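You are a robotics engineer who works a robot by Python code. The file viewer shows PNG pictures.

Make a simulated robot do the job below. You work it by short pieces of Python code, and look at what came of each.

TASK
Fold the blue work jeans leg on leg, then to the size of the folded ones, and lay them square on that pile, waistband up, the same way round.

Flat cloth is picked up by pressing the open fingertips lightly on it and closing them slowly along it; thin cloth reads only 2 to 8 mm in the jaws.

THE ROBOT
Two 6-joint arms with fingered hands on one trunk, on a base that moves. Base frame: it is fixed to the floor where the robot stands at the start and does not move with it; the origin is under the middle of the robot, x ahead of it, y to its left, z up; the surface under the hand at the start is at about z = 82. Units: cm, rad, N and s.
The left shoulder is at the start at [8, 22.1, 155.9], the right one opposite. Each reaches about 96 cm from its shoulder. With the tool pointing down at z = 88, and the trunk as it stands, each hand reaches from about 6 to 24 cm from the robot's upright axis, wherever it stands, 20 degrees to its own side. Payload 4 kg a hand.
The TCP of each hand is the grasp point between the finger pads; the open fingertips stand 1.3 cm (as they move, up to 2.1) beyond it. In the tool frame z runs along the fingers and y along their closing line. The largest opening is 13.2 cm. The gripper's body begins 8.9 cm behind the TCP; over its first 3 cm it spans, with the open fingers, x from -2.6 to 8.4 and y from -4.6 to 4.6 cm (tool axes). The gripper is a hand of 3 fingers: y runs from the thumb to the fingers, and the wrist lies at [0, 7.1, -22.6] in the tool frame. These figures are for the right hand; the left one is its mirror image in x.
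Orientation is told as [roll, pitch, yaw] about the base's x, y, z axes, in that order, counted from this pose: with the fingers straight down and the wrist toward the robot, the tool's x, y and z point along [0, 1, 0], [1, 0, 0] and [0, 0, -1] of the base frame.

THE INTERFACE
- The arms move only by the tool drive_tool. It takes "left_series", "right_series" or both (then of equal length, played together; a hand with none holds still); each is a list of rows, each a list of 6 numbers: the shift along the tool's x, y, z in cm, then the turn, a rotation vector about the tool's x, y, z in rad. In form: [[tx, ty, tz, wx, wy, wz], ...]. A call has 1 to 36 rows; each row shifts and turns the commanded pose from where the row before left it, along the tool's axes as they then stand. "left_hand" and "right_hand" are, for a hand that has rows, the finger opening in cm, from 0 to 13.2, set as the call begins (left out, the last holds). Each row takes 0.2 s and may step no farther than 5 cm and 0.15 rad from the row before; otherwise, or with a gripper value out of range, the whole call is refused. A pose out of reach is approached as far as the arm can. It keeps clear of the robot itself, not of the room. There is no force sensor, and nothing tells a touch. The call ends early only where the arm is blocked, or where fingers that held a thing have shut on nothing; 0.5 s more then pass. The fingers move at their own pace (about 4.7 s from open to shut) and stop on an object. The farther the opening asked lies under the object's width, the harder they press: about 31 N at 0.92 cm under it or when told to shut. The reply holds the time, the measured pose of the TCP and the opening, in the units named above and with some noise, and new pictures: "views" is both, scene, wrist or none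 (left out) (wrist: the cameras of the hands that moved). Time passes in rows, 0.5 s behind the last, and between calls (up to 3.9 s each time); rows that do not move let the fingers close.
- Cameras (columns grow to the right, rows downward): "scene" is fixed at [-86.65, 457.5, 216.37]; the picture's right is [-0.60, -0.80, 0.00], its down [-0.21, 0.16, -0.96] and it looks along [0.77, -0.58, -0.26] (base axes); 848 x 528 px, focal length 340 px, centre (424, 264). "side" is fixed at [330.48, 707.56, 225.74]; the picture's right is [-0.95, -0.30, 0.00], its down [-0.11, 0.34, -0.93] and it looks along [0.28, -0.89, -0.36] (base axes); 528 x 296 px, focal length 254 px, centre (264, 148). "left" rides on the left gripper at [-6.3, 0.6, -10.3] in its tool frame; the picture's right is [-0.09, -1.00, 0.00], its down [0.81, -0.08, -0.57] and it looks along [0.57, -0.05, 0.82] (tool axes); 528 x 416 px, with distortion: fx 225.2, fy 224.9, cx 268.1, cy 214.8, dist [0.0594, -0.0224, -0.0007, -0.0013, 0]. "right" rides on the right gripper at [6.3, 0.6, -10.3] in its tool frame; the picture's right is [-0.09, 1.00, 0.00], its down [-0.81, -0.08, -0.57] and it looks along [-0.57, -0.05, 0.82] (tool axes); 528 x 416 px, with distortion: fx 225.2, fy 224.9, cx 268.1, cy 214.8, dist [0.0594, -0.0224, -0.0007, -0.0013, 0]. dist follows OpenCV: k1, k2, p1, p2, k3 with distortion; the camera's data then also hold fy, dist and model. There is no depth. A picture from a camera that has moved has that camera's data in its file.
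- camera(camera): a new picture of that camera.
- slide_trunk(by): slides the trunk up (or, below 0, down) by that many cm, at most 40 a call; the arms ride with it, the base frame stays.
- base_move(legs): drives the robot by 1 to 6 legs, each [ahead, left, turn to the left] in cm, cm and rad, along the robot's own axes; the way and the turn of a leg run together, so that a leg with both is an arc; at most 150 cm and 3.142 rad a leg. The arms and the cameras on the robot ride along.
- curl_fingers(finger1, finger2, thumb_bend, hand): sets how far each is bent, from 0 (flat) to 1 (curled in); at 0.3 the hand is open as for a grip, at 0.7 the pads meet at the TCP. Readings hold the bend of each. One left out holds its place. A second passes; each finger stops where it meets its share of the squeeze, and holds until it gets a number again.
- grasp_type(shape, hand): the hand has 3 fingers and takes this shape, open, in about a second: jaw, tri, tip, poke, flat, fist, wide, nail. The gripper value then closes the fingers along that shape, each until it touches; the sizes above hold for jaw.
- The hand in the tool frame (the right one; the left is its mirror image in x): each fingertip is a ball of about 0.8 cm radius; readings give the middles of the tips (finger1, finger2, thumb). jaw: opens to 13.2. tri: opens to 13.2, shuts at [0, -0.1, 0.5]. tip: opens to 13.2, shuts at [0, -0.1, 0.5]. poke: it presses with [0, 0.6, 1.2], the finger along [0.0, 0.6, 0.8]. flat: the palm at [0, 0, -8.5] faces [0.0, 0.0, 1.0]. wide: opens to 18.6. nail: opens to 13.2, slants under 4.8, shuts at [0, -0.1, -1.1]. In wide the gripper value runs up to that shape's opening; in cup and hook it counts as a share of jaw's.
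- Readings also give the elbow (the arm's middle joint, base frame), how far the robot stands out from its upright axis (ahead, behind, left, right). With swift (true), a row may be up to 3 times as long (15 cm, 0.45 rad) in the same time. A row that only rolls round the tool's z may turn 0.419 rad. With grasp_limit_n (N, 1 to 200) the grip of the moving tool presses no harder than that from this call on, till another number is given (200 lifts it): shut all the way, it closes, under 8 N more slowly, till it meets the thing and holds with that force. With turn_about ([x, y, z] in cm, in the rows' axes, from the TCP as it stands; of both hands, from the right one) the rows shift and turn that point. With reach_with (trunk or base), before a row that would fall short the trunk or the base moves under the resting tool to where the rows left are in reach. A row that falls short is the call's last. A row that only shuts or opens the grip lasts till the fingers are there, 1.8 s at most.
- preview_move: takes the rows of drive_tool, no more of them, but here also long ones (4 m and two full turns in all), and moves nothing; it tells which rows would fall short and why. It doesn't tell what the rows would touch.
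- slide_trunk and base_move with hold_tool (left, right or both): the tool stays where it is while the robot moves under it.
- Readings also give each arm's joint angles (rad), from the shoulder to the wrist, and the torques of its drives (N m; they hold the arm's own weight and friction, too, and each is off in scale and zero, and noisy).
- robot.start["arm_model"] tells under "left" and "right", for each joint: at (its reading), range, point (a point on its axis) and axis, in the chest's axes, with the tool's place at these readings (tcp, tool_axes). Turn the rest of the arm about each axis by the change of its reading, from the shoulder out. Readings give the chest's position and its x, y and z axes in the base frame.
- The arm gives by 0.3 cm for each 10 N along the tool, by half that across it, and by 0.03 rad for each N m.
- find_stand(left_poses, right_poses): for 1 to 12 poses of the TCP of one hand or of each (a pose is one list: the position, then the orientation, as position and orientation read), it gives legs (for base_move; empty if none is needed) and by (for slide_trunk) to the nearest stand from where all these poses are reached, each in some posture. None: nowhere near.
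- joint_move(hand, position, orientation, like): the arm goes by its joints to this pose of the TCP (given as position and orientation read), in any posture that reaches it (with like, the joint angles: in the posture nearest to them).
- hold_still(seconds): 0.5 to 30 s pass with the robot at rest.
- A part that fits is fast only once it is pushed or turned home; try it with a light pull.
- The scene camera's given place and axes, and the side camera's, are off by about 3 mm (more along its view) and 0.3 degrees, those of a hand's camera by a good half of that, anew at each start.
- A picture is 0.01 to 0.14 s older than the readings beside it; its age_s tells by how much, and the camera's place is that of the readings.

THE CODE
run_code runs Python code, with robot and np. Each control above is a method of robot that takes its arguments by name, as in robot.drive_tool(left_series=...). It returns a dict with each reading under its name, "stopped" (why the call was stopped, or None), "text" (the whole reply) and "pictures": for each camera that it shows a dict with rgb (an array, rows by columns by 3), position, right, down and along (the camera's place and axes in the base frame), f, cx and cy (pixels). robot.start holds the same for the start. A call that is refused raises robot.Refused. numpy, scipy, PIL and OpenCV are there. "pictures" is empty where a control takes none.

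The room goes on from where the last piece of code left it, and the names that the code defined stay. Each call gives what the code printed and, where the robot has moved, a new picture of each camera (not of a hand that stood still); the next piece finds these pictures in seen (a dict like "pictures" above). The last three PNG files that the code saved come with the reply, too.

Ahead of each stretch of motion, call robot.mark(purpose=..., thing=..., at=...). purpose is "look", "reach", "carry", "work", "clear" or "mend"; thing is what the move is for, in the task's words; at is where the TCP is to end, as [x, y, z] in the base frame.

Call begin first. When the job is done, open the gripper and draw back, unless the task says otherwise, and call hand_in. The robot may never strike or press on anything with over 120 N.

Request:
begin()

```text
The code runs in /workdir/runs/start0.
clock: 0.0
left_position: [60.04, -7.25, 104.26]
left_orientation: [0.002, 0.002, 0.0]
left_grip_width: 13.19
left_shape: jaw
left_bend: [0.3, 0.3, 0.3]
left_fingertips: [[-1.14, 7.39, 0.46], [1.2, 7.41, 0.43], [0.01, -7.48, 0.32]]
left_joint angles: [-0.463, 0.948, 0.0, 0.438, 0.321, -2.007, 0.504]
left_joint torques: [-0.72, 23.52, -0.03, 6.25, 0.19, -0.44, 0.05]
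left_elbow: [37.2, 7.5, 137.1]
right_position: [59.99, -22.1, 94.19]
right_orientation: [0.0, 0.004, 0.0]
right_grip_width: 13.19
right_shape: jaw
right_bend: [0.3, 0.3, 0.3]
right_fingertips: [[1.22, 7.42, 0.54], [-1.18, 7.33, 0.46], [-0.02, -7.48, 0.39]]
right_joint angles: [-0.002, 0.679, 0.0, 0.642, 0.0, -2.019, 0.002]
right_joint torques: [0.59, 20.24, 0.25, 6.52, 0.06, -0.51, -0.03]
right_elbow: [34.5, -22.0, 129.1]
trunk travel left (down, up): [-81.2, 2.8]
robot x, y, heading: [0.31, -0.22, 0.0]
stands out: [74.0, 29.0, 32.0, 29.0]
chest position: [0.57, -0.14, 155.92]
chest axes: [[1.0, 0.0, -0.0037], [0.0, 1.0, 0.0009], [0.0037, -0.0009, 1.0]]
at 0 s; pictures: scene, right, left, side
```

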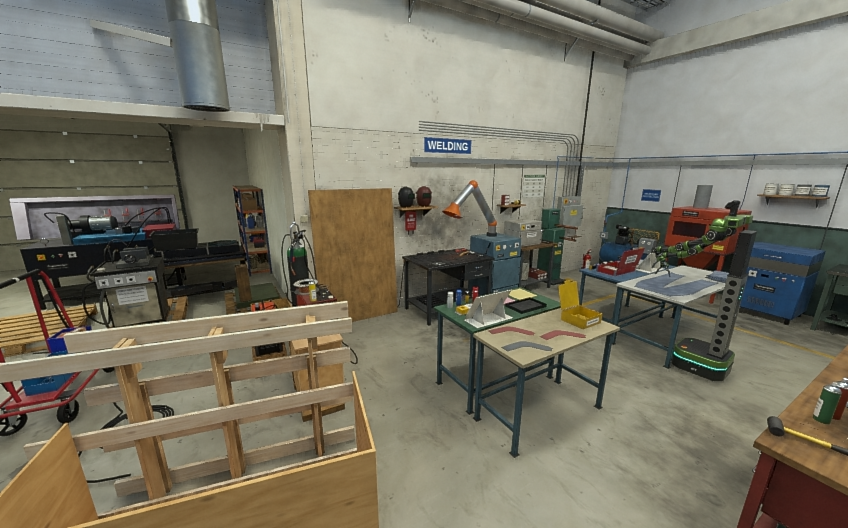

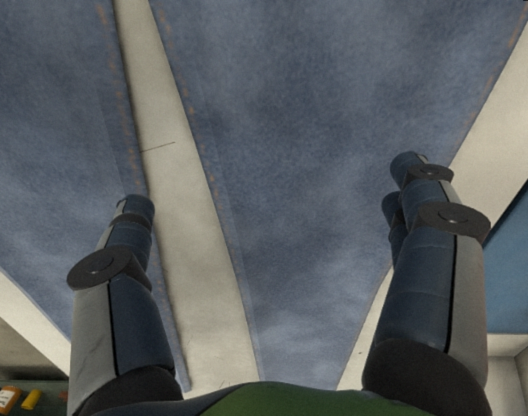

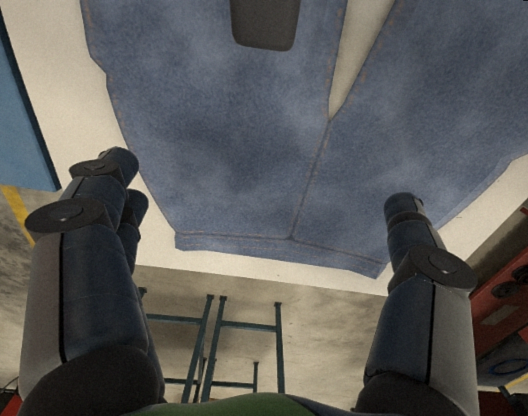

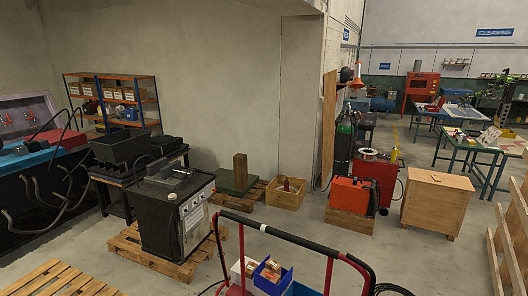

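```python
import numpy as np, cv2, json
from PIL import Image
S=robot.start
print([k for k in S.keys()])
for k,v in S['pictures'].items():
    print(k,{a:(b if a!='rgb' else b.shape) for a,b in v.items()})
print(S['arm_model'])
im=S['pictures']['scene']['rgb']
Image.fromarray(im[190:400,570:790]).resize((1320,1260),Image.BICUBIC).save('a.png')
im=S['pictures']['side']['rgb']
Image.fromarray(im[60:170,400:528]).resize((1024,880),Image.BICUBIC).save('b.png')
```

```text
['stopped', 'text', 'clock', 'left_position', 'left_orientation', 'left_grip_width', 'left_shape', 'left_bend', 'left_fingertips', 'left_joint angles', 'left_joint torques', 'left_elbow', 'right_position', 'right_orientation', 'right_grip_width', 'right_shape', 'right_bend', 'right_fingertips', 'right_joint angles', 'right_joint torques', 'right_elbow', 'trunk travel left (down, up)', 'robot x, y, heading', 'stands out', 'chest position', 'chest axes', 'pictures', 'arm_model']
scene {'position': array([-86.65, 457.5 , 216.37]), 'right': array([-0.5987, -0.801 ,  0.    ]), 'down': array([-0.21 ,  0.157, -0.965]), 'along': array([ 0.7729, -0.5778, -0.2622]), 'f': 340.1, 'cx': 424.0, 'cy': 264.0, 'age_s': 0.091, 'rgb': (528, 848, 3)}
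right {'position': array([ 60.6 , -15.81, 104.55]), 'right': array([ 0.9957, -0.0922, -0.0033]), 'down': array([-0.0736, -0.8147,  0.5751]), 'along': array([-0.0557, -0.5724, -0.818 ]), 'f': 225.2, 'cx': 268.1, 'cy': 214.8, 'fy': 224.9, 'dist': array([ 0.0594, -0.0224, -0.0007, -0.0013,  0.    ]), 'model': 'radial', 'age_s': 0.095, 'rgb': (416, 528, 3)}
left {'position': array([ 60.68, -13.46, 114.56]), 'right': array([-0.9957, -0.093 ,  0.0018]), 'down': array([-0.075 ,  0.8138,  0.5763]), 'along': array([-0.0551,  0.5736, -0.8172]), 'f': 225.2, 'cx': 268.1, 'cy': 214.8, 'fy': 224.9, 'dist': array([ 0.0594, -0.0224, -0.0007, -0.0013,  0.    ]), 'model': 'radial', 'age_s': 0.097, 'rgb': (416, 528, 3)}
side {'position': array([330.48, 707.56, 225.74]), 'right': array([-0.9531, -0.3026,  0.    ]), 'down': array([-0.1094,  0.3446, -0.9324]), 'along': array([ 0.2821, -0.8887, -0.3616]), 'f': 254.5, 'cx': 264.0, 'cy': 148.0, 'age_s': 0.107, 'rgb': (296, 528, 3)}
{'left': {'at': [-0.46234, 0.94684, 0.0, 0.43878, 0.32079, -2.0073, 0.50527], 'range': [[-1.8675, 1.8675], [-1.15192, 2.16421], [0.0, 0.0], [0.03491, 2.56563], [-2.86234, 2.86234], [-2.00713, 2.00713], [-3.00197, 3.00197]], 'point': [[7.39, 22.23, 10.38], [7.43, 22.22, 0.02], [15.62, 18.14, -6.52], [36.72, 7.64, -18.68], [45.74, 3.14, -24.39], [66.22, -7.06, -28.59], [61.75, -7.06, -33.98]], 'axis': [[-0.0037, 0.0009, 1.0], [-0.4461, -0.895, -0.0009], [0.0, 0.0, 0.0], [-0.4461, -0.895, -0.0009], [-0.8804, 0.4386, 0.1805], [-0.3725, -0.875, 0.3093], [0.6383, 0.0004, 0.7698]], 'slides': [False, False, False, False, False, False, False], 'tcp': [59.28, -7.07, -51.19], 'tool_axes': [[-0.0001, 1.0, -0.0004], [1.0, 0.0001, 0.0059], [0.0059, -0.0004, -1.0]]}, 'right': {'at': [-0.0014, 0.67858, 0.0, 0.6428, 0.00052, -2.01882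, 0.00175], 'range': [[-1.8675, 1.8675], [-1.15192, 2.16421], [0.0, 0.0], [0.03491, 2.56563], [-2.86234, 2.86234], [-2.00713, 2.00713], [-3.00197, 3.00197]], 'point': [[7.39, -21.94, 10.42], [7.43, -21.95, 0.06], [14.52, -21.95, -8.67], [34.02, -21.94, -26.65], [43.71, -21.93, -32.99], [66.27, -21.9, -38.65], [61.8, -21.91, -44.03]], 'axis': [[0.0037, -0.0009, -1.0], [0.0013, -1.0, 0.0009], [0.0, 0.0, 0.0], [0.0013, -1.0, 0.0009], [0.97, 0.0011, -0.2432], [0.0012, -1.0, 0.0004], [-0.6394, -0.0011, -0.7689]], 'slides': [False, False, False, False, False, False, False], 'tcp': [59.3, -21.94, -61.24], 'tool_axes': [[0.0001, 1.0, -0.0015], [1.0, 0.0, 0.0045], [0.0045, -0.0015, -1.0]]}}
at 0 s; pictures: a.png, b.png
```

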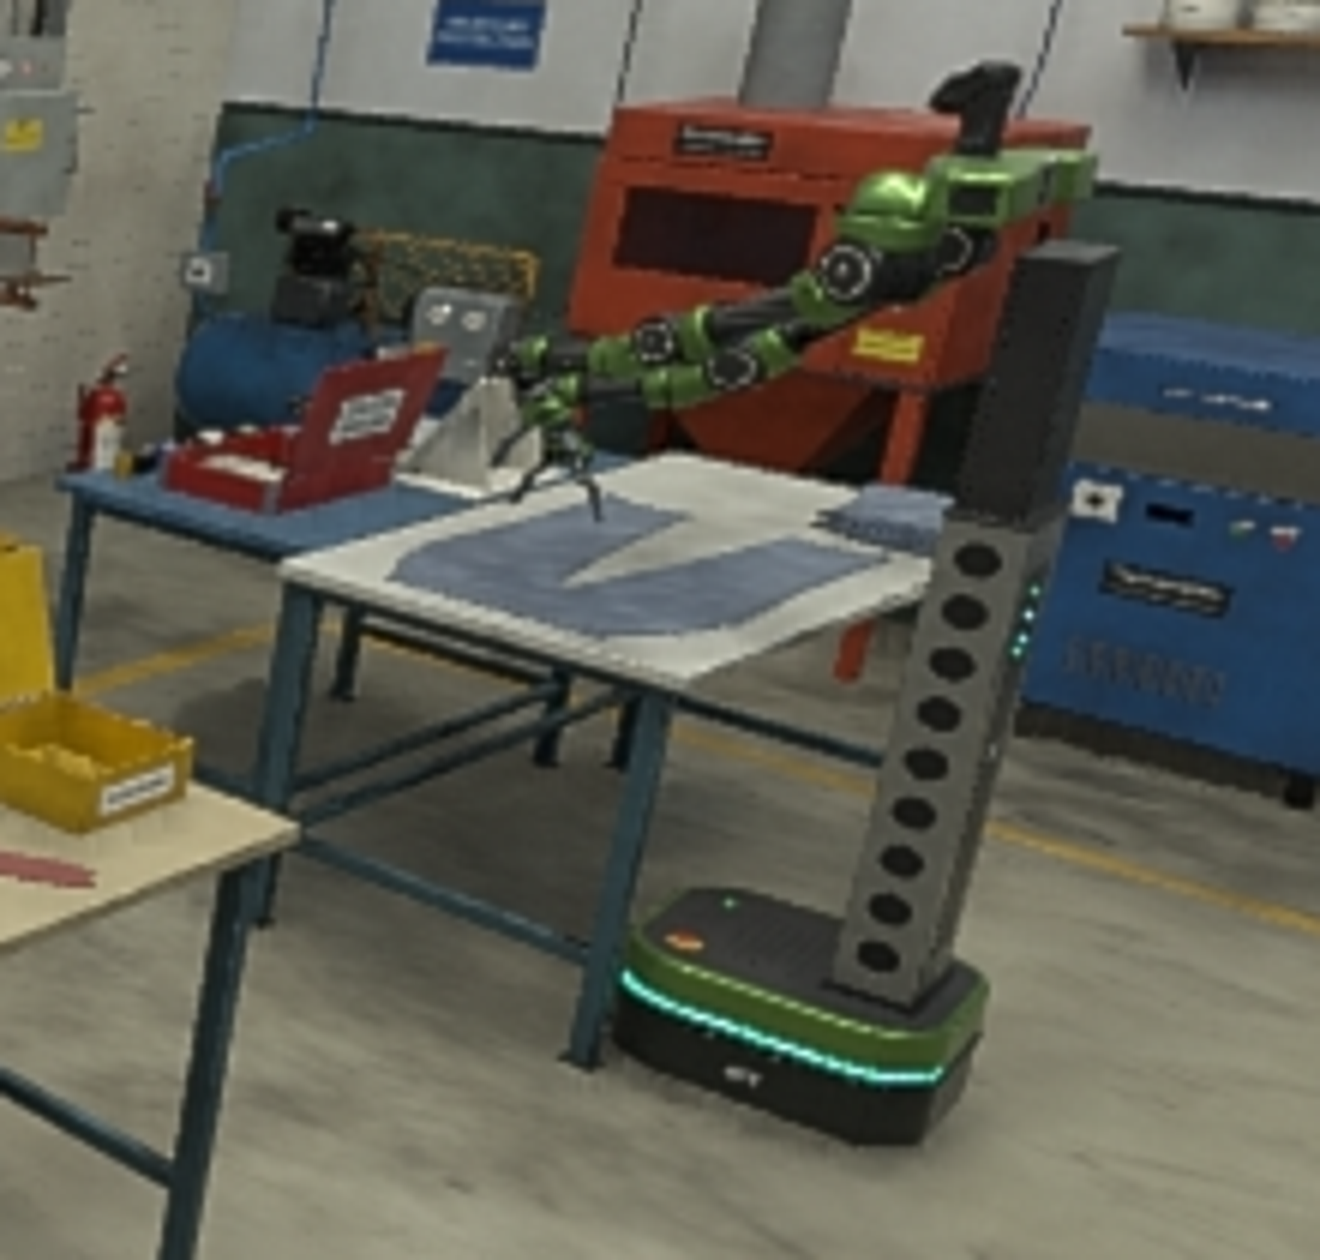

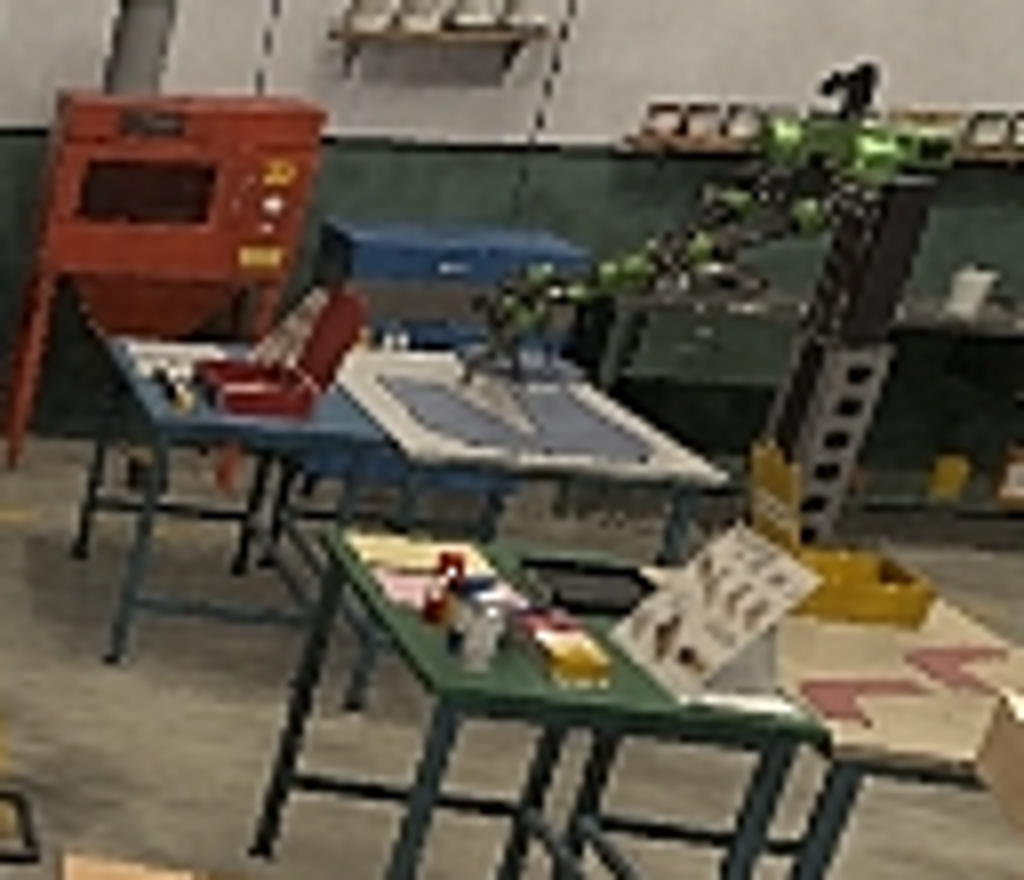

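```python
def project(c,P):
    P=np.asarray(P,float)
    d=P-np.array(c['position'])
    X=d@np.array(c['right']);Y=d@np.array(c['down']);Z=d@np.array(c['along'])
    Zs=np.where(Z>1e-3,Z,np.nan)
    x=X/Zs;y=Y/Zs
    r2=x*x+y*y
    if 'dist' in c:
        k1,k2,p1,p2,k3=c['dist']
        f=1+k1*r2+k2*r2**2+k3*r2**3
        xd=x*f+2*p1*x*y+p2*(r2+2*x*x); yd=y*f+p1*(r2+2*y*y)+2*p2*x*y
        bad=r2>3.2
        xd=np.where(bad,np.nan,xd);yd=np.where(bad,np.nan,yd)
    else: xd,yd=x,y
    return np.stack([c['f']*xd+c['cx'],c.get('fy',c['f'])*yd+c['cy']],-1)
def ray(c,u,v):
    K=np.array([[c['f'],0,c['cx']],[0,c.get('fy',c['f']),c['cy']],[0,0,1.]])
    d=np.array(c.get('dist',[0,0,0,0,0]),float)
    x,y=cv2.undistortPointsIter(np.array([[[u,v]]],float),K,d,None,None,(3,50,1e-9))[0,0] if hasattr(cv2,'undistortPointsIter') else cv2.undistortPoints(np.array([[[u,v]]],float),K,d)[0,0]
    r=x*np.array(c['right'])+y*np.array(c['down'])+np.array(c['along'])
    return r/np.linalg.norm(r)
def hit(c,u,v,z=82):
    r=ray(c,u,v);p=np.array(c['position']);return p+r*(z-p[2])/r[2]
def ortho(c,z=82,xr=(10,130),yr=(-120,70),s=6,grid=True,rgb=None):
    # picture: up = +x, left = +y
    W=int((yr[1]-yr[0])*s);H=int((xr[1]-xr[0])*s)
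    u,v=np.meshgrid(np.arange(W),np.arange(H))
    P=np.stack([xr[1]-v/s,yr[1]-u/s,np.full(u.shape,z,float)],-1)
    q=np.nan_to_num(project(c,P),nan=-100).astype(np.float32)
    o=cv2.remap(c['rgb'] if rgb is None else rgb,q[...,0],q[...,1],cv2.INTER_CUBIC)
    o=np.ascontiguousarray(o)
    if grid:
        ov=o.copy()
        for x in range(int(np.ceil(xr[0]/10))*10,int(xr[1])+1,10):
            vv=int(round((xr[1]-x)*s));cv2.line(ov,(0,vv),(W,vv),(255,255,0),1)
        for y in range(int(np.ceil(yr[0]/10))*10,int(yr[1])+1,10):
            uu=int(round((yr[1]-y)*s));cv2.line(ov,(uu,0),(uu,H),(255,255,0),1)
        o=cv2.addWeighted(o,.75,ov,.25,0)
        for x in range(int(np.ceil(xr[0]/10))*10,int(xr[1])+1,10):
            vv=int(round((xr[1]-x)*s));cv2.putText(o,str(x),(2,vv-2),0,.45,(255,60,60),1)
        for y in range(int(np.ceil(yr[0]/10))*10,int(yr[1])+1,10):
            uu=int(round((yr[1]-y)*s));cv2.putText(o,str(y),(uu+2,12),0,.45,(255,60,60),1)
    return o
def save(a,n): Image.fromarray(a).save(n)
def avg(cam,n=8):
    L=[robot.camera(camera=cam)['pictures'][cam] for i in range(n)]
    c=dict(L[-1]);c['rgb']=np.clip(np.mean([l['rgb'] for l in L],0)+.5,0,255).astype(np.uint8);return c
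sc0=avg('scene')
save(ortho(sc0,xr=(10,140),yr=(-140,70)),'a.png')
save(ortho(S['pictures']['left'],xr=(10,140),yr=(-140,70)),'b.png')
save(ortho(S['pictures']['right'],xr=(10,140),yr=(-140,70)),'c.png')
```

```text
at 0 s; pictures: a.png, b.png, c.png
```

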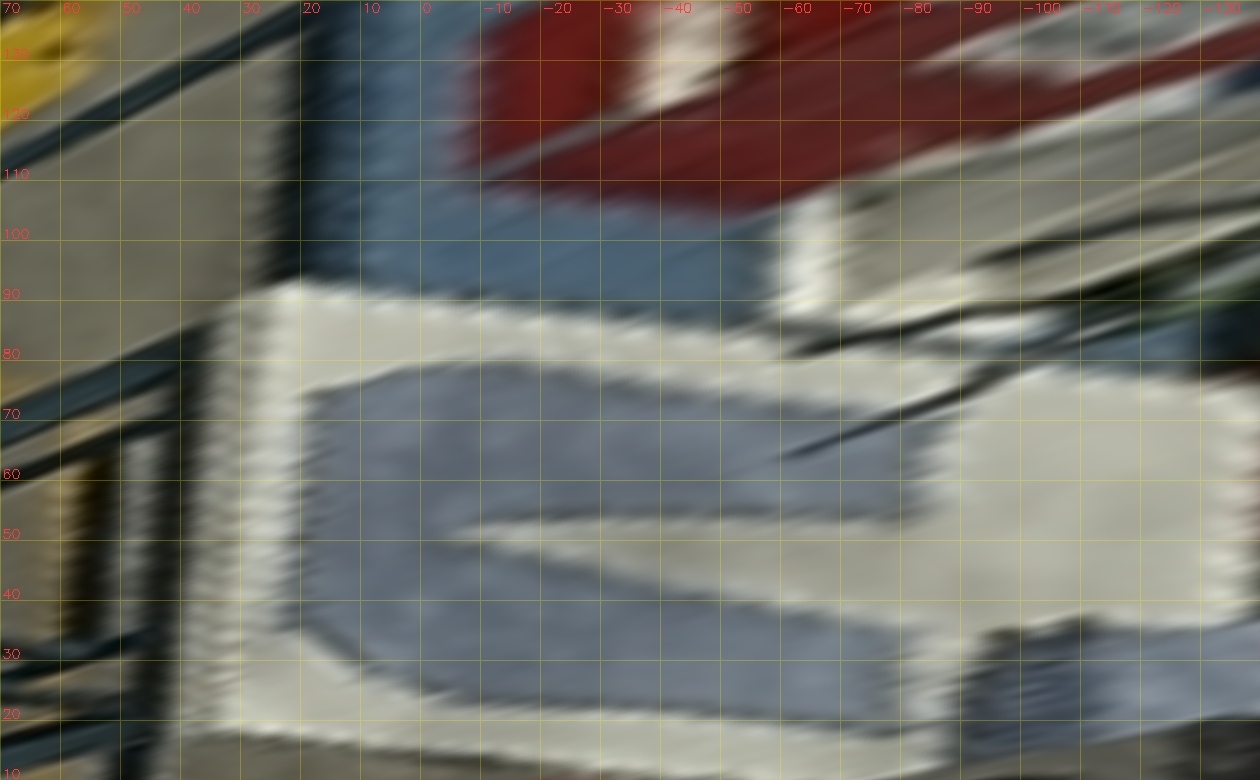

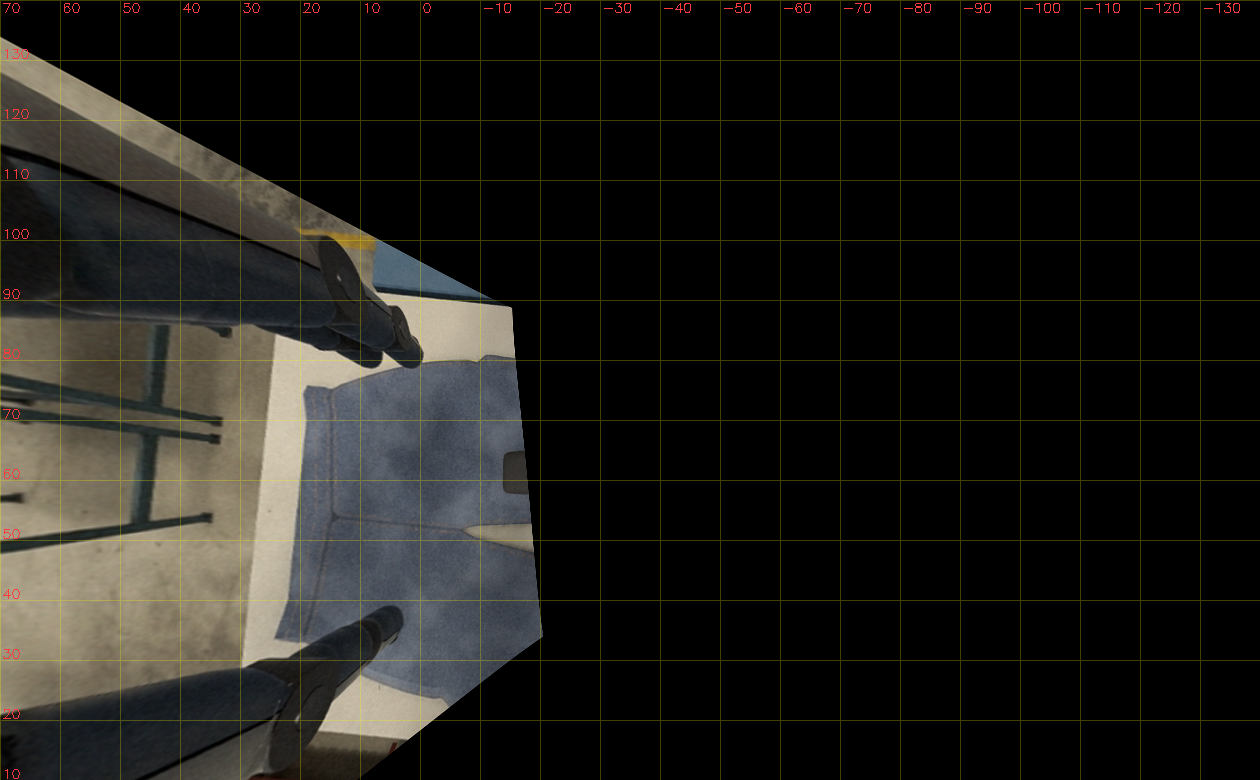

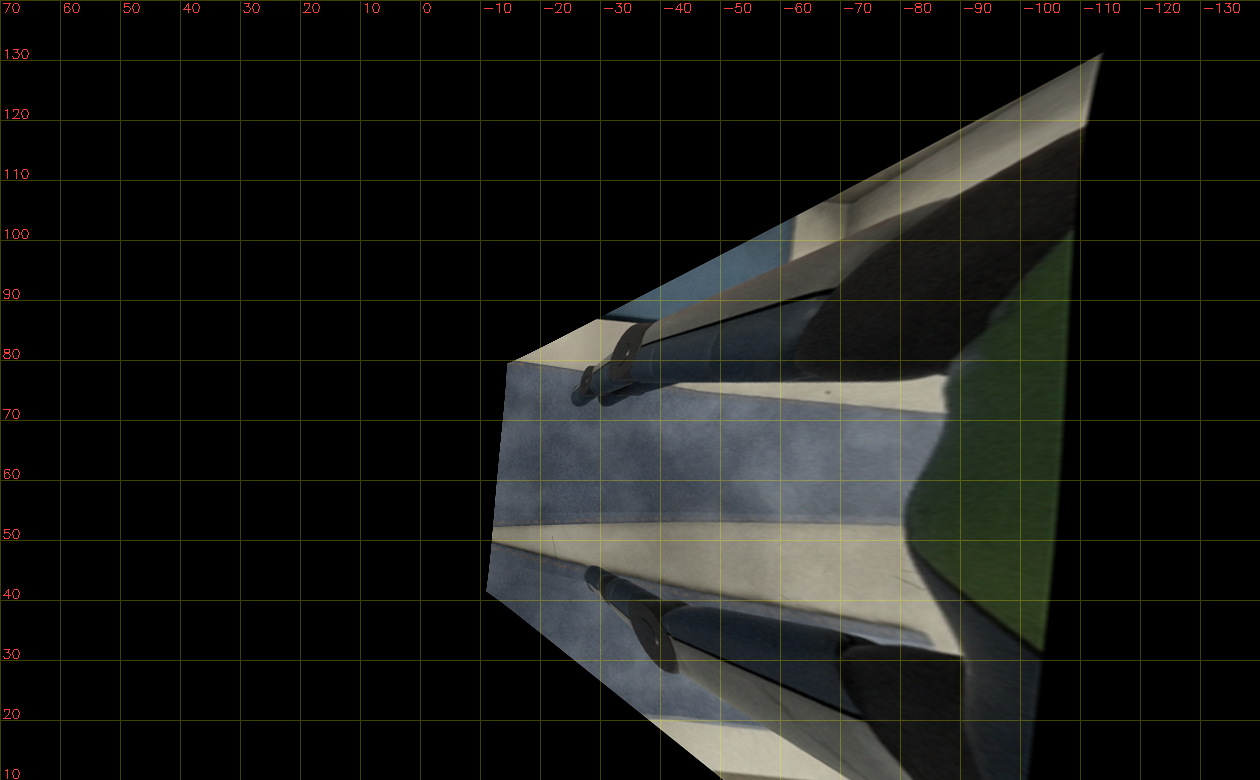

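```python
l0=avg('left');r0=avg('right')
def up(a,k=2.5,box=None):
    if box: a=a[box[1]:box[3],box[0]:box[2]]
    return cv2.resize(a,None,fx=k,fy=k,interpolation=cv2.INTER_CUBIC)
def gam(a,g=.7): return (255*(a/255.)**g).astype(np.uint8)
save(gam(up(l0['rgb'])),'a.png');save(gam(up(r0['rgb'])),'b.png')
sc0=avg('scene',16)
save(up(sc0['rgb'],10,(610,250,750,320)),'c.png')
print(robot.hold_still.__doc__)
print([m for m in dir(robot) if not m.startswith('_')])
```

```text
None
['Refused', 'start']
at 0 s; pictures: a.png, b.png, c.png
```

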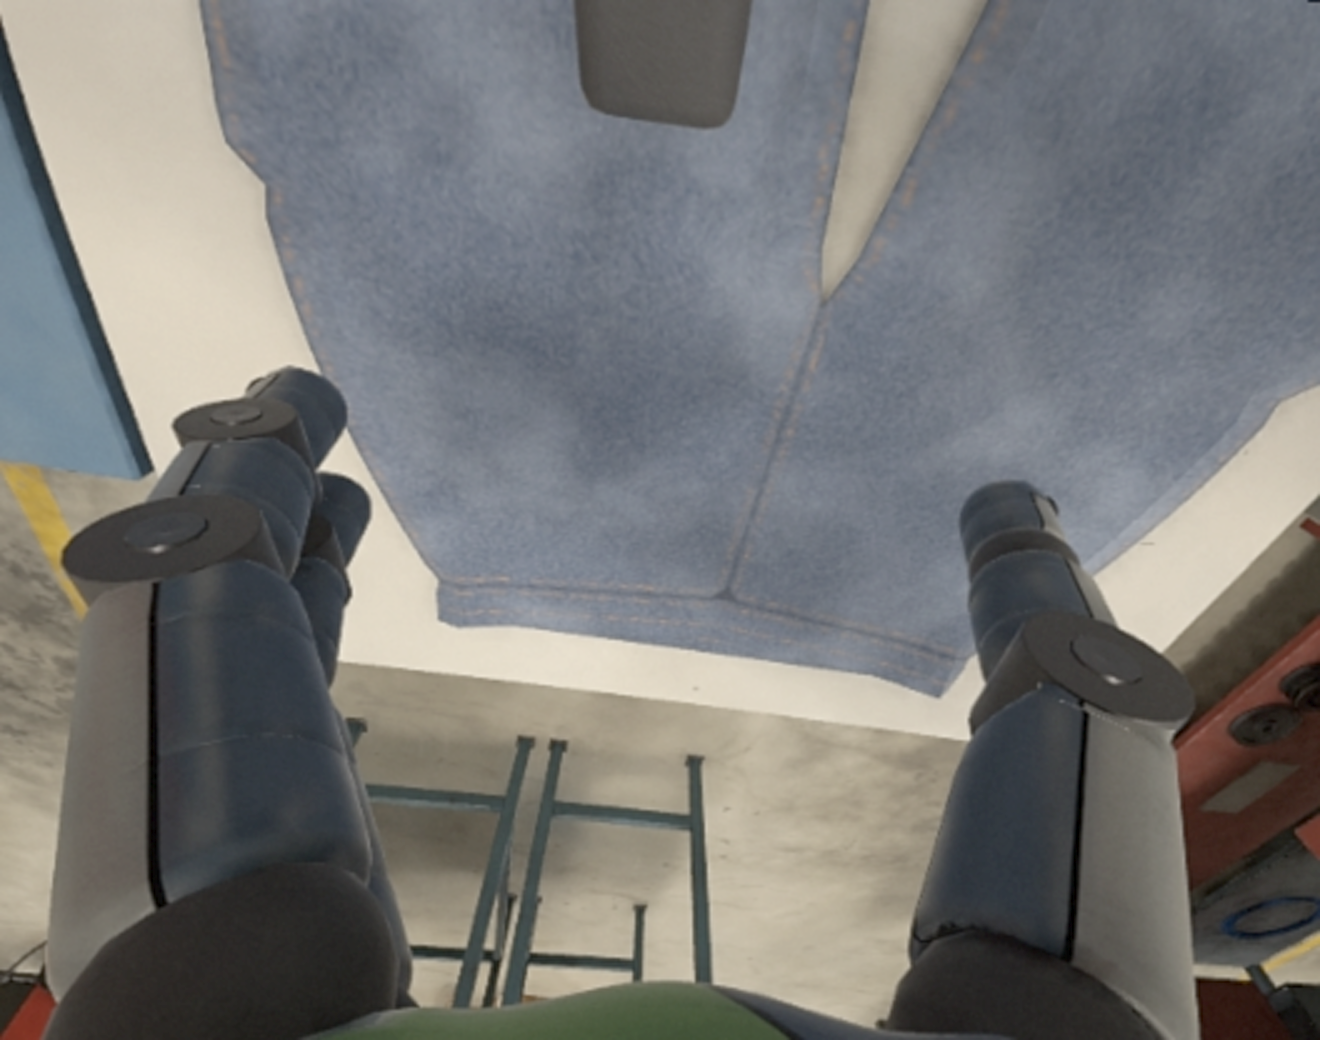

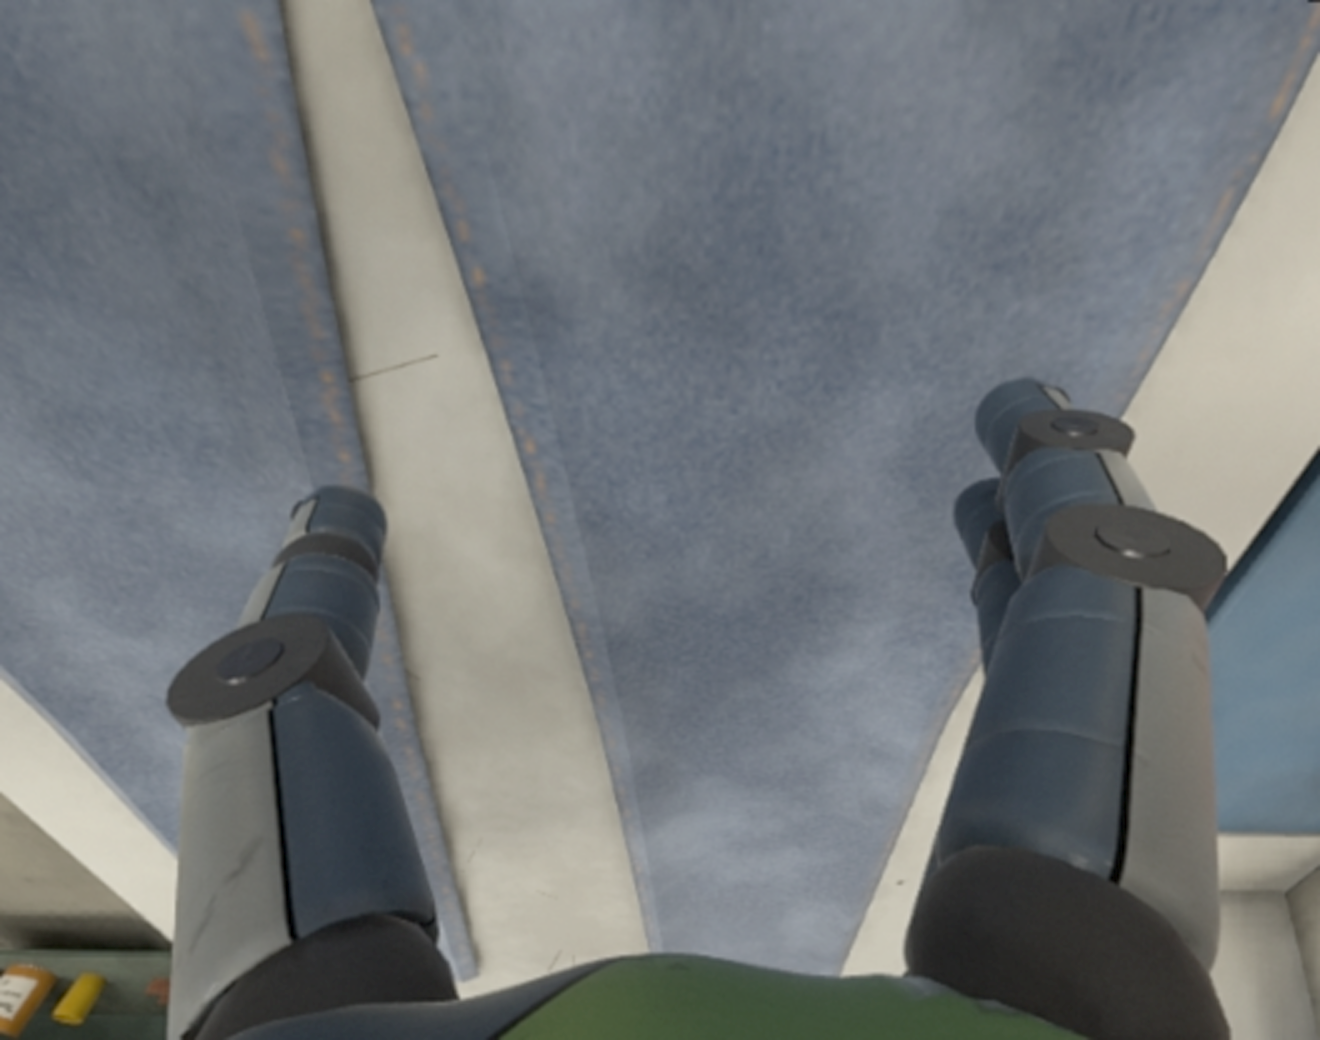

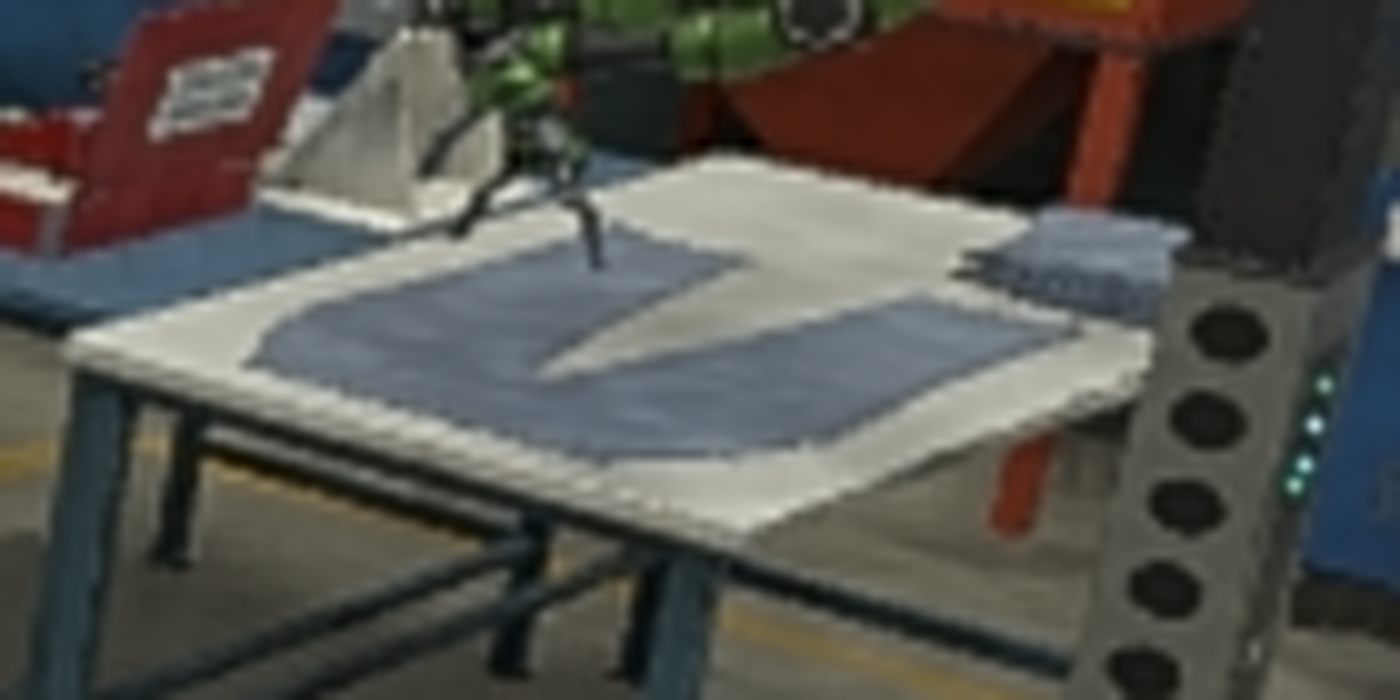

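```python
from scipy.spatial.transform import Rotation as Rot
from scipy.optimize import least_squares
R0=np.array([[0,1,0],[1,0,0],[0,0,-1.]]).T
def Rof(rpy): return Rot.from_euler('xyz',rpy).as_matrix()@R0
def rpyof(R): return Rot.from_matrix(R@R0.T).as_euler('xyz')
AM=S['arm_model']
def fk(h,q,pts=False):
    m=AM[h];R=np.eye(3);t=np.zeros(3);P=[]
    for i in range(7):
        a=np.array(m['axis'][i]);p=np.array(m['point'][i])
        P.append(R@p+t)
        if i==2: continue
        Ri=Rot.from_rotvec(a/np.linalg.norm(a)*(q[i]-m['at'][i])).as_matrix()
        t=t+R@(p-Ri@p);R=R@Ri
    T=np.array(m['tool_axes']).T
    U,_,V=np.linalg.svd(T);T=U@V
    out=(R@np.array(m['tcp'])+t,R@T)
    return out+(P,) if pts else out
C=np.array(S['chest axes']).T;cp=np.array(S['chest position'])
for h in ['left','right']:
    p,R=fk(h,S[h+'_joint angles']);print(C@p+cp,rpyof(C@R),S[h+'_position'])
# table corners, column, base from scene
def sp(u,v): return (570+(u+.5)/6-.5,190+(v+.5)/6-.5)
for n,(u,v),z in [('tab nearleft',(678,682),82),('tab farleft',(278,565),82),('tab farright',(675,453),82),('leg nearleft foot',(583,1062),0),('leg farleft foot',(262,922),0),('col bottom front-left',(835,980),27),('col bottom back-left',(912,1005),27),('base front-left bottom',(615,1040),3),('base back-left bottom',(860,1143),3),('base b',(918,1143),3)]:
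    print(n,hit(sc0,*sp(u,v),z).round(1))
im=up(sc0['rgb'],6,(570,190,790,400)).copy()
def draw(im,P,col=(255,0,0)):
    q=project(sc0,P);q=((q-np.array([570,190])+.5)*6-.5).astype(int)
    for a,b in zip(q[:-1],q[1:]): cv2.line(im,tuple(map(int,a)),tuple(map(int,b)),col,1)
draw(im,[[0,0,0],[0,0,170]]);draw(im,[[-29,-29,3],[-29,29,3],[35,29,3],[35,-29,3]])
draw(im,[[60,-22.1,94.2],[67.1,-22.1,116.8],[34.5,-22,129.1],[8,-22.1,155.9]],(255,255,0))
draw(im,[[60,-7.25,104.2],[67.1,-7.25,126.8],[37.2,7.5,137.1],[8,22.1,155.9]],(0,255,255))
save(im,'a.png')
```

```text
[ 59.67571182  -7.23244693 104.55111832] [-0.00077943 -0.00271093 -0.00140256] [60.04, -7.25, 104.26]
[ 59.63740462 -22.00845663  94.44369829] [-0.00126545 -0.00024092  0.00048822] [59.99, -22.1, 94.19]
tab nearleft [18.9 37.1 82. ]
tab farleft [91.9 26.5 82. ]
tab farright [  74.4 -142.8   82. ]
leg nearleft foot [23.7 26.5  0. ]
leg farleft foot [87.  19.1  0. ]
col bottom front-left [-6.9 13.1 27. ]
col bottom back-left [-17.7  12.9  27. ]
base front-left bottom [21.5 18.7  3. ]
base back-left bottom [-17.2  23.    3. ]
base b [-23.3  14.8   3. ]
at 0 s; pictures: a.png
```

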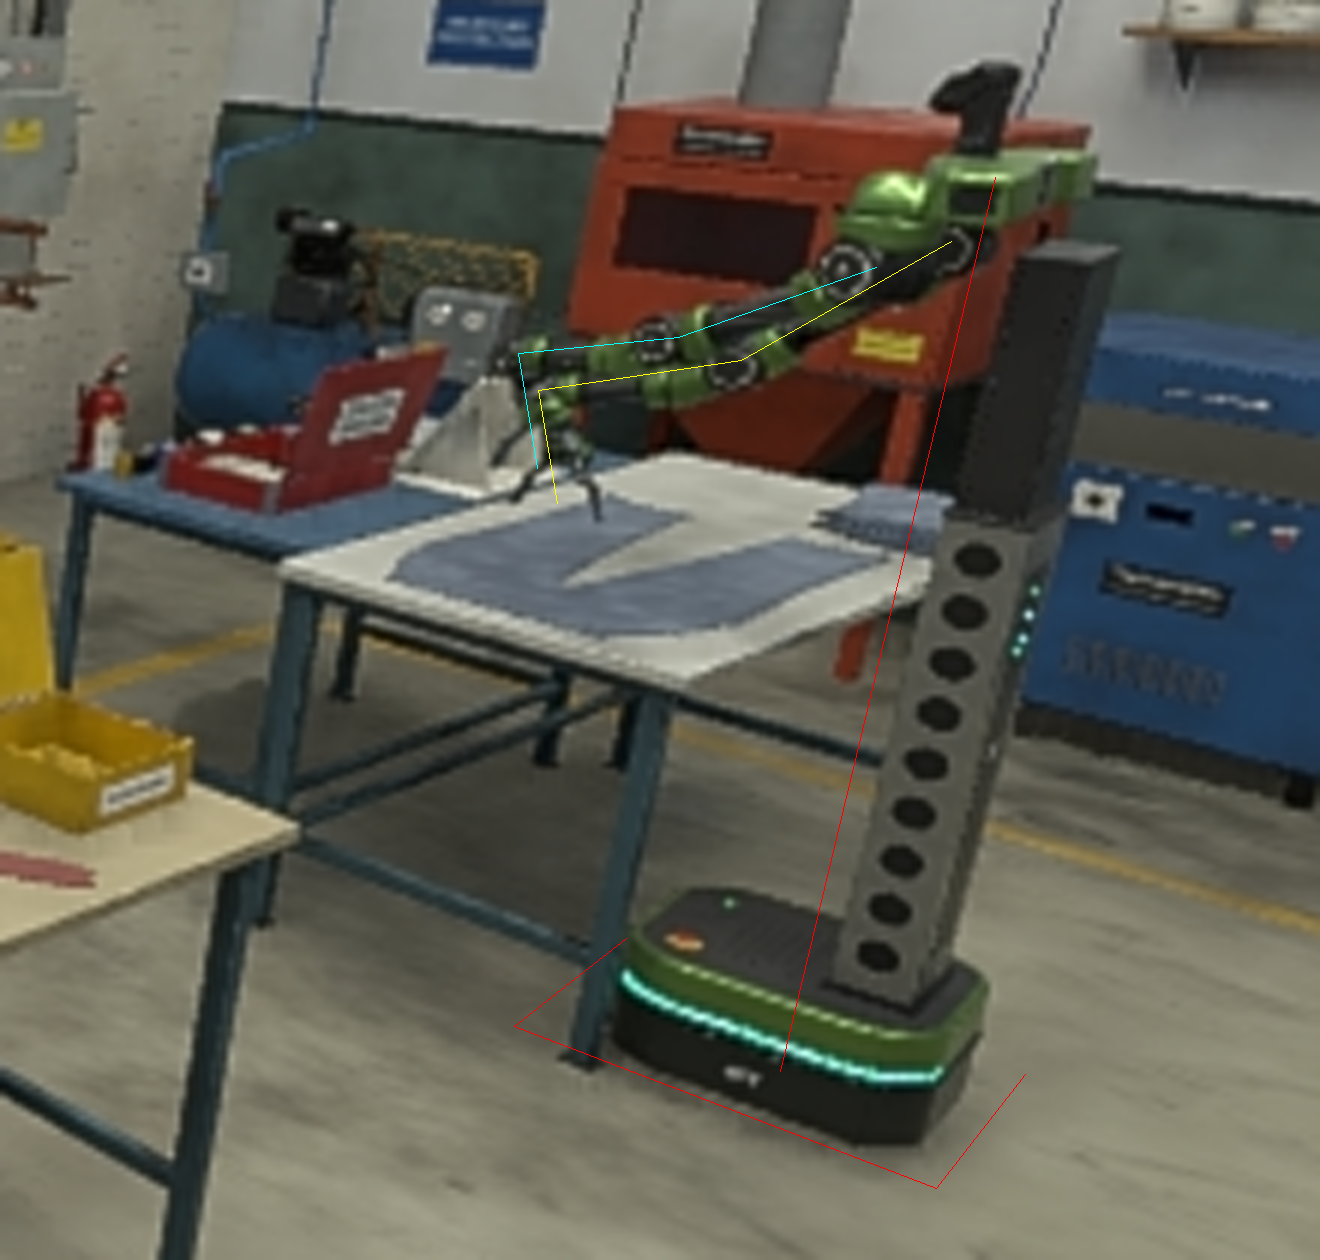

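```python
# fast FK + analytic-like numeric IK
def rod(a,t):
    K=np.array([[0,-a[2],a[1]],[a[2],0,-a[0]],[-a[1],a[0],0]]);return np.eye(3)+np.sin(t)*K+(1-np.cos(t))*K@K
MD={}
for h in ['left','right']:
    m=AM[h];T=np.array(m['tool_axes']).T;U,_,V=np.linalg.svd(T)
    A=np.array(m['axis'],float);A[2]=[1,0,0];A/=np.linalg.norm(A,axis=1)[:,None]
    MD[h]=dict(A=A,P=np.array(m['point']),at=np.array(m['at']),T=U@V,tcp=np.array(m['tcp']),rng=np.array(m['range']))
IDX=[0,1,3,4,5,6]
def fkj(h,q):
    m=MD[h];R=np.eye(3);t=np.zeros(3);Ps=[];As=[]
    for i in IDX:
        a=m['A'][i];p=m['P'][i];Ps.append(R@p+t);As.append(R@a)
        Ri=rod(a,q[i]-m['at'][i]);t=t+R@(p-Ri@p);R=R@Ri
    p=R@m['tcp']+t;As=np.array(As);Ps=np.array(Ps)
    J=np.vstack([np.cross(As,p-Ps).T,As.T*20])
    return p,R@m['T'],J,Ps
def ik(h,p,R,q0,it=40):
    q=np.array(q0,float)
    for k in range(it):
        pp,RR,J,_=fkj(h,q)
        e=np.r_[p-pp,20*Rot.from_matrix(R@RR.T).as_rotvec()]
        if np.linalg.norm(e)<.02: break
        dq=J.T@np.linalg.solve(J@J.T+.5*np.eye(6),e)
        dq*=min(1,.4/np.abs(dq).max())
        q[IDX]+=dq
        q[3]=max(q[3],0.0)
    return q,np.linalg.norm(e)
def margin(h,q):
    r=MD[h]['rng'][IDX];x=np.array(q)[IDX];return np.minimum(x-r[:,0],r[:,1]-x)
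def wrap(a): return (a+np.pi)%(2*np.pi)-np.pi
def iks(h,p,R):
    # all branch solutions (chest frame)
    q,e=ik(h,p,R,[0,.8,0,.9,0.5,-1.2,0.3],80)
    if e>.1:
        q,e=ik(h,p,R,[0,.8,0,.9,-1.5,1.2,1.3],80)
        if e>.1: return []
    q[4:]=wrap(q[4:]);q2=q.copy();q2[4]=wrap(q[4]+np.pi);q2[5]=-q[5];q2[6]=wrap(q[6]+np.pi)
    return sorted([q,q2],key=lambda x:x[5])
np.set_printoptions(precision=2,suppress=True,linewidth=160)
for zc in [145,130]:
  for yaw in [0,.8,1.57,2.4,3.14,-2.4,-1.57,-.8]:
    print('chest',zc,'yaw',yaw)
    for y in [-48,-15]:
        s=''
        for x in [25,40,55,70,80]:
            sol=iks('right',np.array([x,y,83-zc]),Rof([0,0,yaw]))
            s+=' | '+(('%5.2f %5.2f %5.2f m%5.2f'%(*sol[0][4:],margin('right',sol[0]).min())) if sol else ' '*24)
        print('  y',y,s)
```

```text
chest 145 yaw 0
  y -48  | -0.57 -2.08 -0.98 m-0.07 | -0.43 -2.13 -0.70 m-0.12 |                          |                          |                         
  y -15  |  0.23 -2.27  0.36 m-0.26 |  0.15 -2.30  0.24 m-0.29 |  0.10 -2.12  0.15 m-0.11 |                          |                         
chest 145 yaw 0.8
  y -48  | -0.70 -1.62 -1.59 m 0.38 | -0.69 -1.76 -1.39 m 0.25 | -0.64 -1.67 -1.15 m 0.34 |                          |                         
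  y -15  | -0.25 -2.26 -0.40 m-0.25 | -0.39 -2.22 -0.63 m-0.21 | -0.40 -2.03 -0.65 m-0.03 |                          |                         
chest 145 yaw 1.57
  y -48  | -0.51 -1.10 -2.28 m 0.64 | -0.62 -1.28 -2.02 m 0.72 | -0.67 -1.28 -1.82 m 0.73 |                          |                         
  y -15  | -0.58 -1.99 -1.02 m 0.02 | -0.66 -1.88 -1.29 m 0.13 | -0.67 -1.72 -1.32 m 0.28 |                          |                         
chest 145 yaw 2.4
  y -48  |  0.24 -0.93  2.75 m 0.25 | -0.06 -0.93 -3.04 m-0.04 | -0.23 -0.89 -2.78 m 0.22 |                          |                         
  y -15  | -0.70 -1.49 -1.58 m 0.49 | -0.64 -1.34 -1.93 m 0.66 | -0.61 -1.24 -2.03 m 0.77 | -0.68 -0.97 -1.89 m 0.58 |                         
chest 145 yaw 3.14
  y -48  |  0.65 -1.36  1.89 m 0.64 |  0.53 -1.15  2.25 m 0.76 |  0.43 -0.98  2.43 m 0.57 |                          |                         
  y -15  | -0.48 -0.90 -2.35 m 0.44 | -0.21 -0.94 -2.80 m 0.20 | -0.14 -0.92 -2.92 m 0.08 | -0.12 -0.71 -2.95 m 0.05 |                         
chest 145 yaw -2.4
  y -48  |  0.67 -1.85  1.32 m 0.16 |  0.70 -1.61  1.58 m 0.39 |  0.70 -1.38  1.67 m 0.63 |                          |                         
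  y -15  |  0.46 -0.88  2.38 m 0.43 |  0.47 -1.07  2.37 m 0.63 |  0.48 -1.08  2.34 m 0.67 |  0.58 -0.87  2.17 m 0.70 |                         
chest 145 yaw -1.57
  y -48  |  0.38 -2.23  0.63 m-0.22 |  0.53 -2.05  0.91 m-0.04 |  0.56 -1.74  0.94 m 0.26 |                          |                         
  y -15  |  0.70 -1.54  1.53 m 0.47 |  0.70 -1.62  1.60 m 0.39 |  0.70 -1.56  1.56 m 0.45 |                          |                         
chest 145 yaw -0.8
  y -48  | -0.13 -2.31 -0.20 m-0.30 |  0.08 -2.24  0.13 m-0.23 |                          |                          |                         
  y -15  |  0.58 -1.99  1.01 m 0.01 |  0.58 -2.05  1.01 m-0.05 |  0.54 -1.94  0.91 m 0.07 |                          |                         
chest 130 yaw 0
  y -48  | -0.79 -2.42 -1.33 m-0.42 | -0.63 -2.50 -0.99 m-0.49 | -0.41 -2.36 -0.65 m-0.36 |                          |                         
  y -15  |  0.43 -2.70  0.60 m-0.69 |  0.28 -2.72  0.39 m-0.72 |  0.15 -2.56  0.22 m-0.56 |                          |                         
chest 130 yaw 0.8
  y -48  | -0.77 -1.96 -1.90 m 0.05 | -0.79 -2.08 -1.69 m-0.07 | -0.73 -2.03 -1.45 m-0.02 |                          |                         
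  y -15  | -0.46 -2.69 -0.66 m-0.68 | -0.62 -2.60 -0.94 m-0.60 | -0.56 -2.43 -0.90 m-0.42 |                          |                         
chest 130 yaw 1.57
  y -48  | -0.45 -1.51 -2.50 m 0.24 | -0.59 -1.65 -2.27 m 0.36 | -0.64 -1.62 -2.09 m 0.39 | -0.68 -1.40 -1.81 m 0.61 |                         
  y -15  | -0.78 -2.35 -1.37 m-0.34 | -0.82 -2.20 -1.62 m-0.20 | -0.76 -2.05 -1.62 m-0.04 | -0.69 -1.77 -1.45 m 0.24 |                         
chest 130 yaw 2.4
  y -48  |  0.20 -1.38  2.86 m 0.14 | -0.05 -1.37 -3.07 m-0.07 | -0.18 -1.31 -2.88 m 0.12 | -0.28 -1.09 -2.71 m 0.29 |                         
  y -15  | -0.72 -1.83 -1.88 m 0.06 | -0.63 -1.71 -2.20 m 0.30 | -0.58 -1.60 -2.27 m 0.41 | -0.56 -1.38 -2.21 m 0.63 |                         
chest 130 yaw 3.14
  y -48  |  0.65 -1.73  2.17 m 0.28 |  0.48 -1.54  2.46 m 0.47 |  0.36 -1.37  2.61 m 0.39 |  0.31 -1.11  2.65 m 0.35 |                         
  y -15  | -0.38 -1.29 -2.55 m-0.01 | -0.17 -1.38 -2.90 m 0.10 | -0.11 -1.35 -2.98 m 0.02 | -0.09 -1.17 -3.01 m-0.01 | -0.09 -0.87 -3.00 m 0.00
chest 130 yaw -2.4
  y -48  |  0.82 -2.18  1.66 m-0.17 |  0.76 -1.94  1.87 m 0.07 |  0.69 -1.71  1.94 m 0.29 |  0.67 -1.38  1.85 m 0.63 |                         
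  y -15  |  0.37 -1.28  2.58 m-0.01 |  0.41 -1.49  2.57 m 0.28 |  0.42 -1.47  2.53 m 0.47 |  0.45 -1.29  2.43 m 0.57 |  0.54 -0.95  2.22 m 0.39
chest 130 yaw -1.57
  y -48  |  0.63 -2.61  0.95 m-0.60 |  0.72 -2.39  1.22 m-0.39 |  0.68 -2.15  1.24 m-0.14 |                          |                         
  y -15  |  0.74 -1.88  1.83 m 0.07 |  0.77 -1.95  1.91 m 0.06 |  0.74 -1.88  1.84 m 0.12 |  0.70 -1.67  1.65 m 0.34 |                         
chest 130 yaw -0.8
  y -48  | -0.25 -2.74 -0.34 m-0.73 |  0.15 -2.66  0.21 m-0.65 |  0.25 -2.41  0.39 m-0.40 |                          |                         
  y -15  |  0.78 -2.36  1.36 m-0.35 |  0.79 -2.40  1.36 m-0.39 |  0.69 -2.30  1.21 m-0.29 |  0.52 -1.89  0.88 m 0.11 |
at 0 s; pictures: none, as the robot has not moved
```

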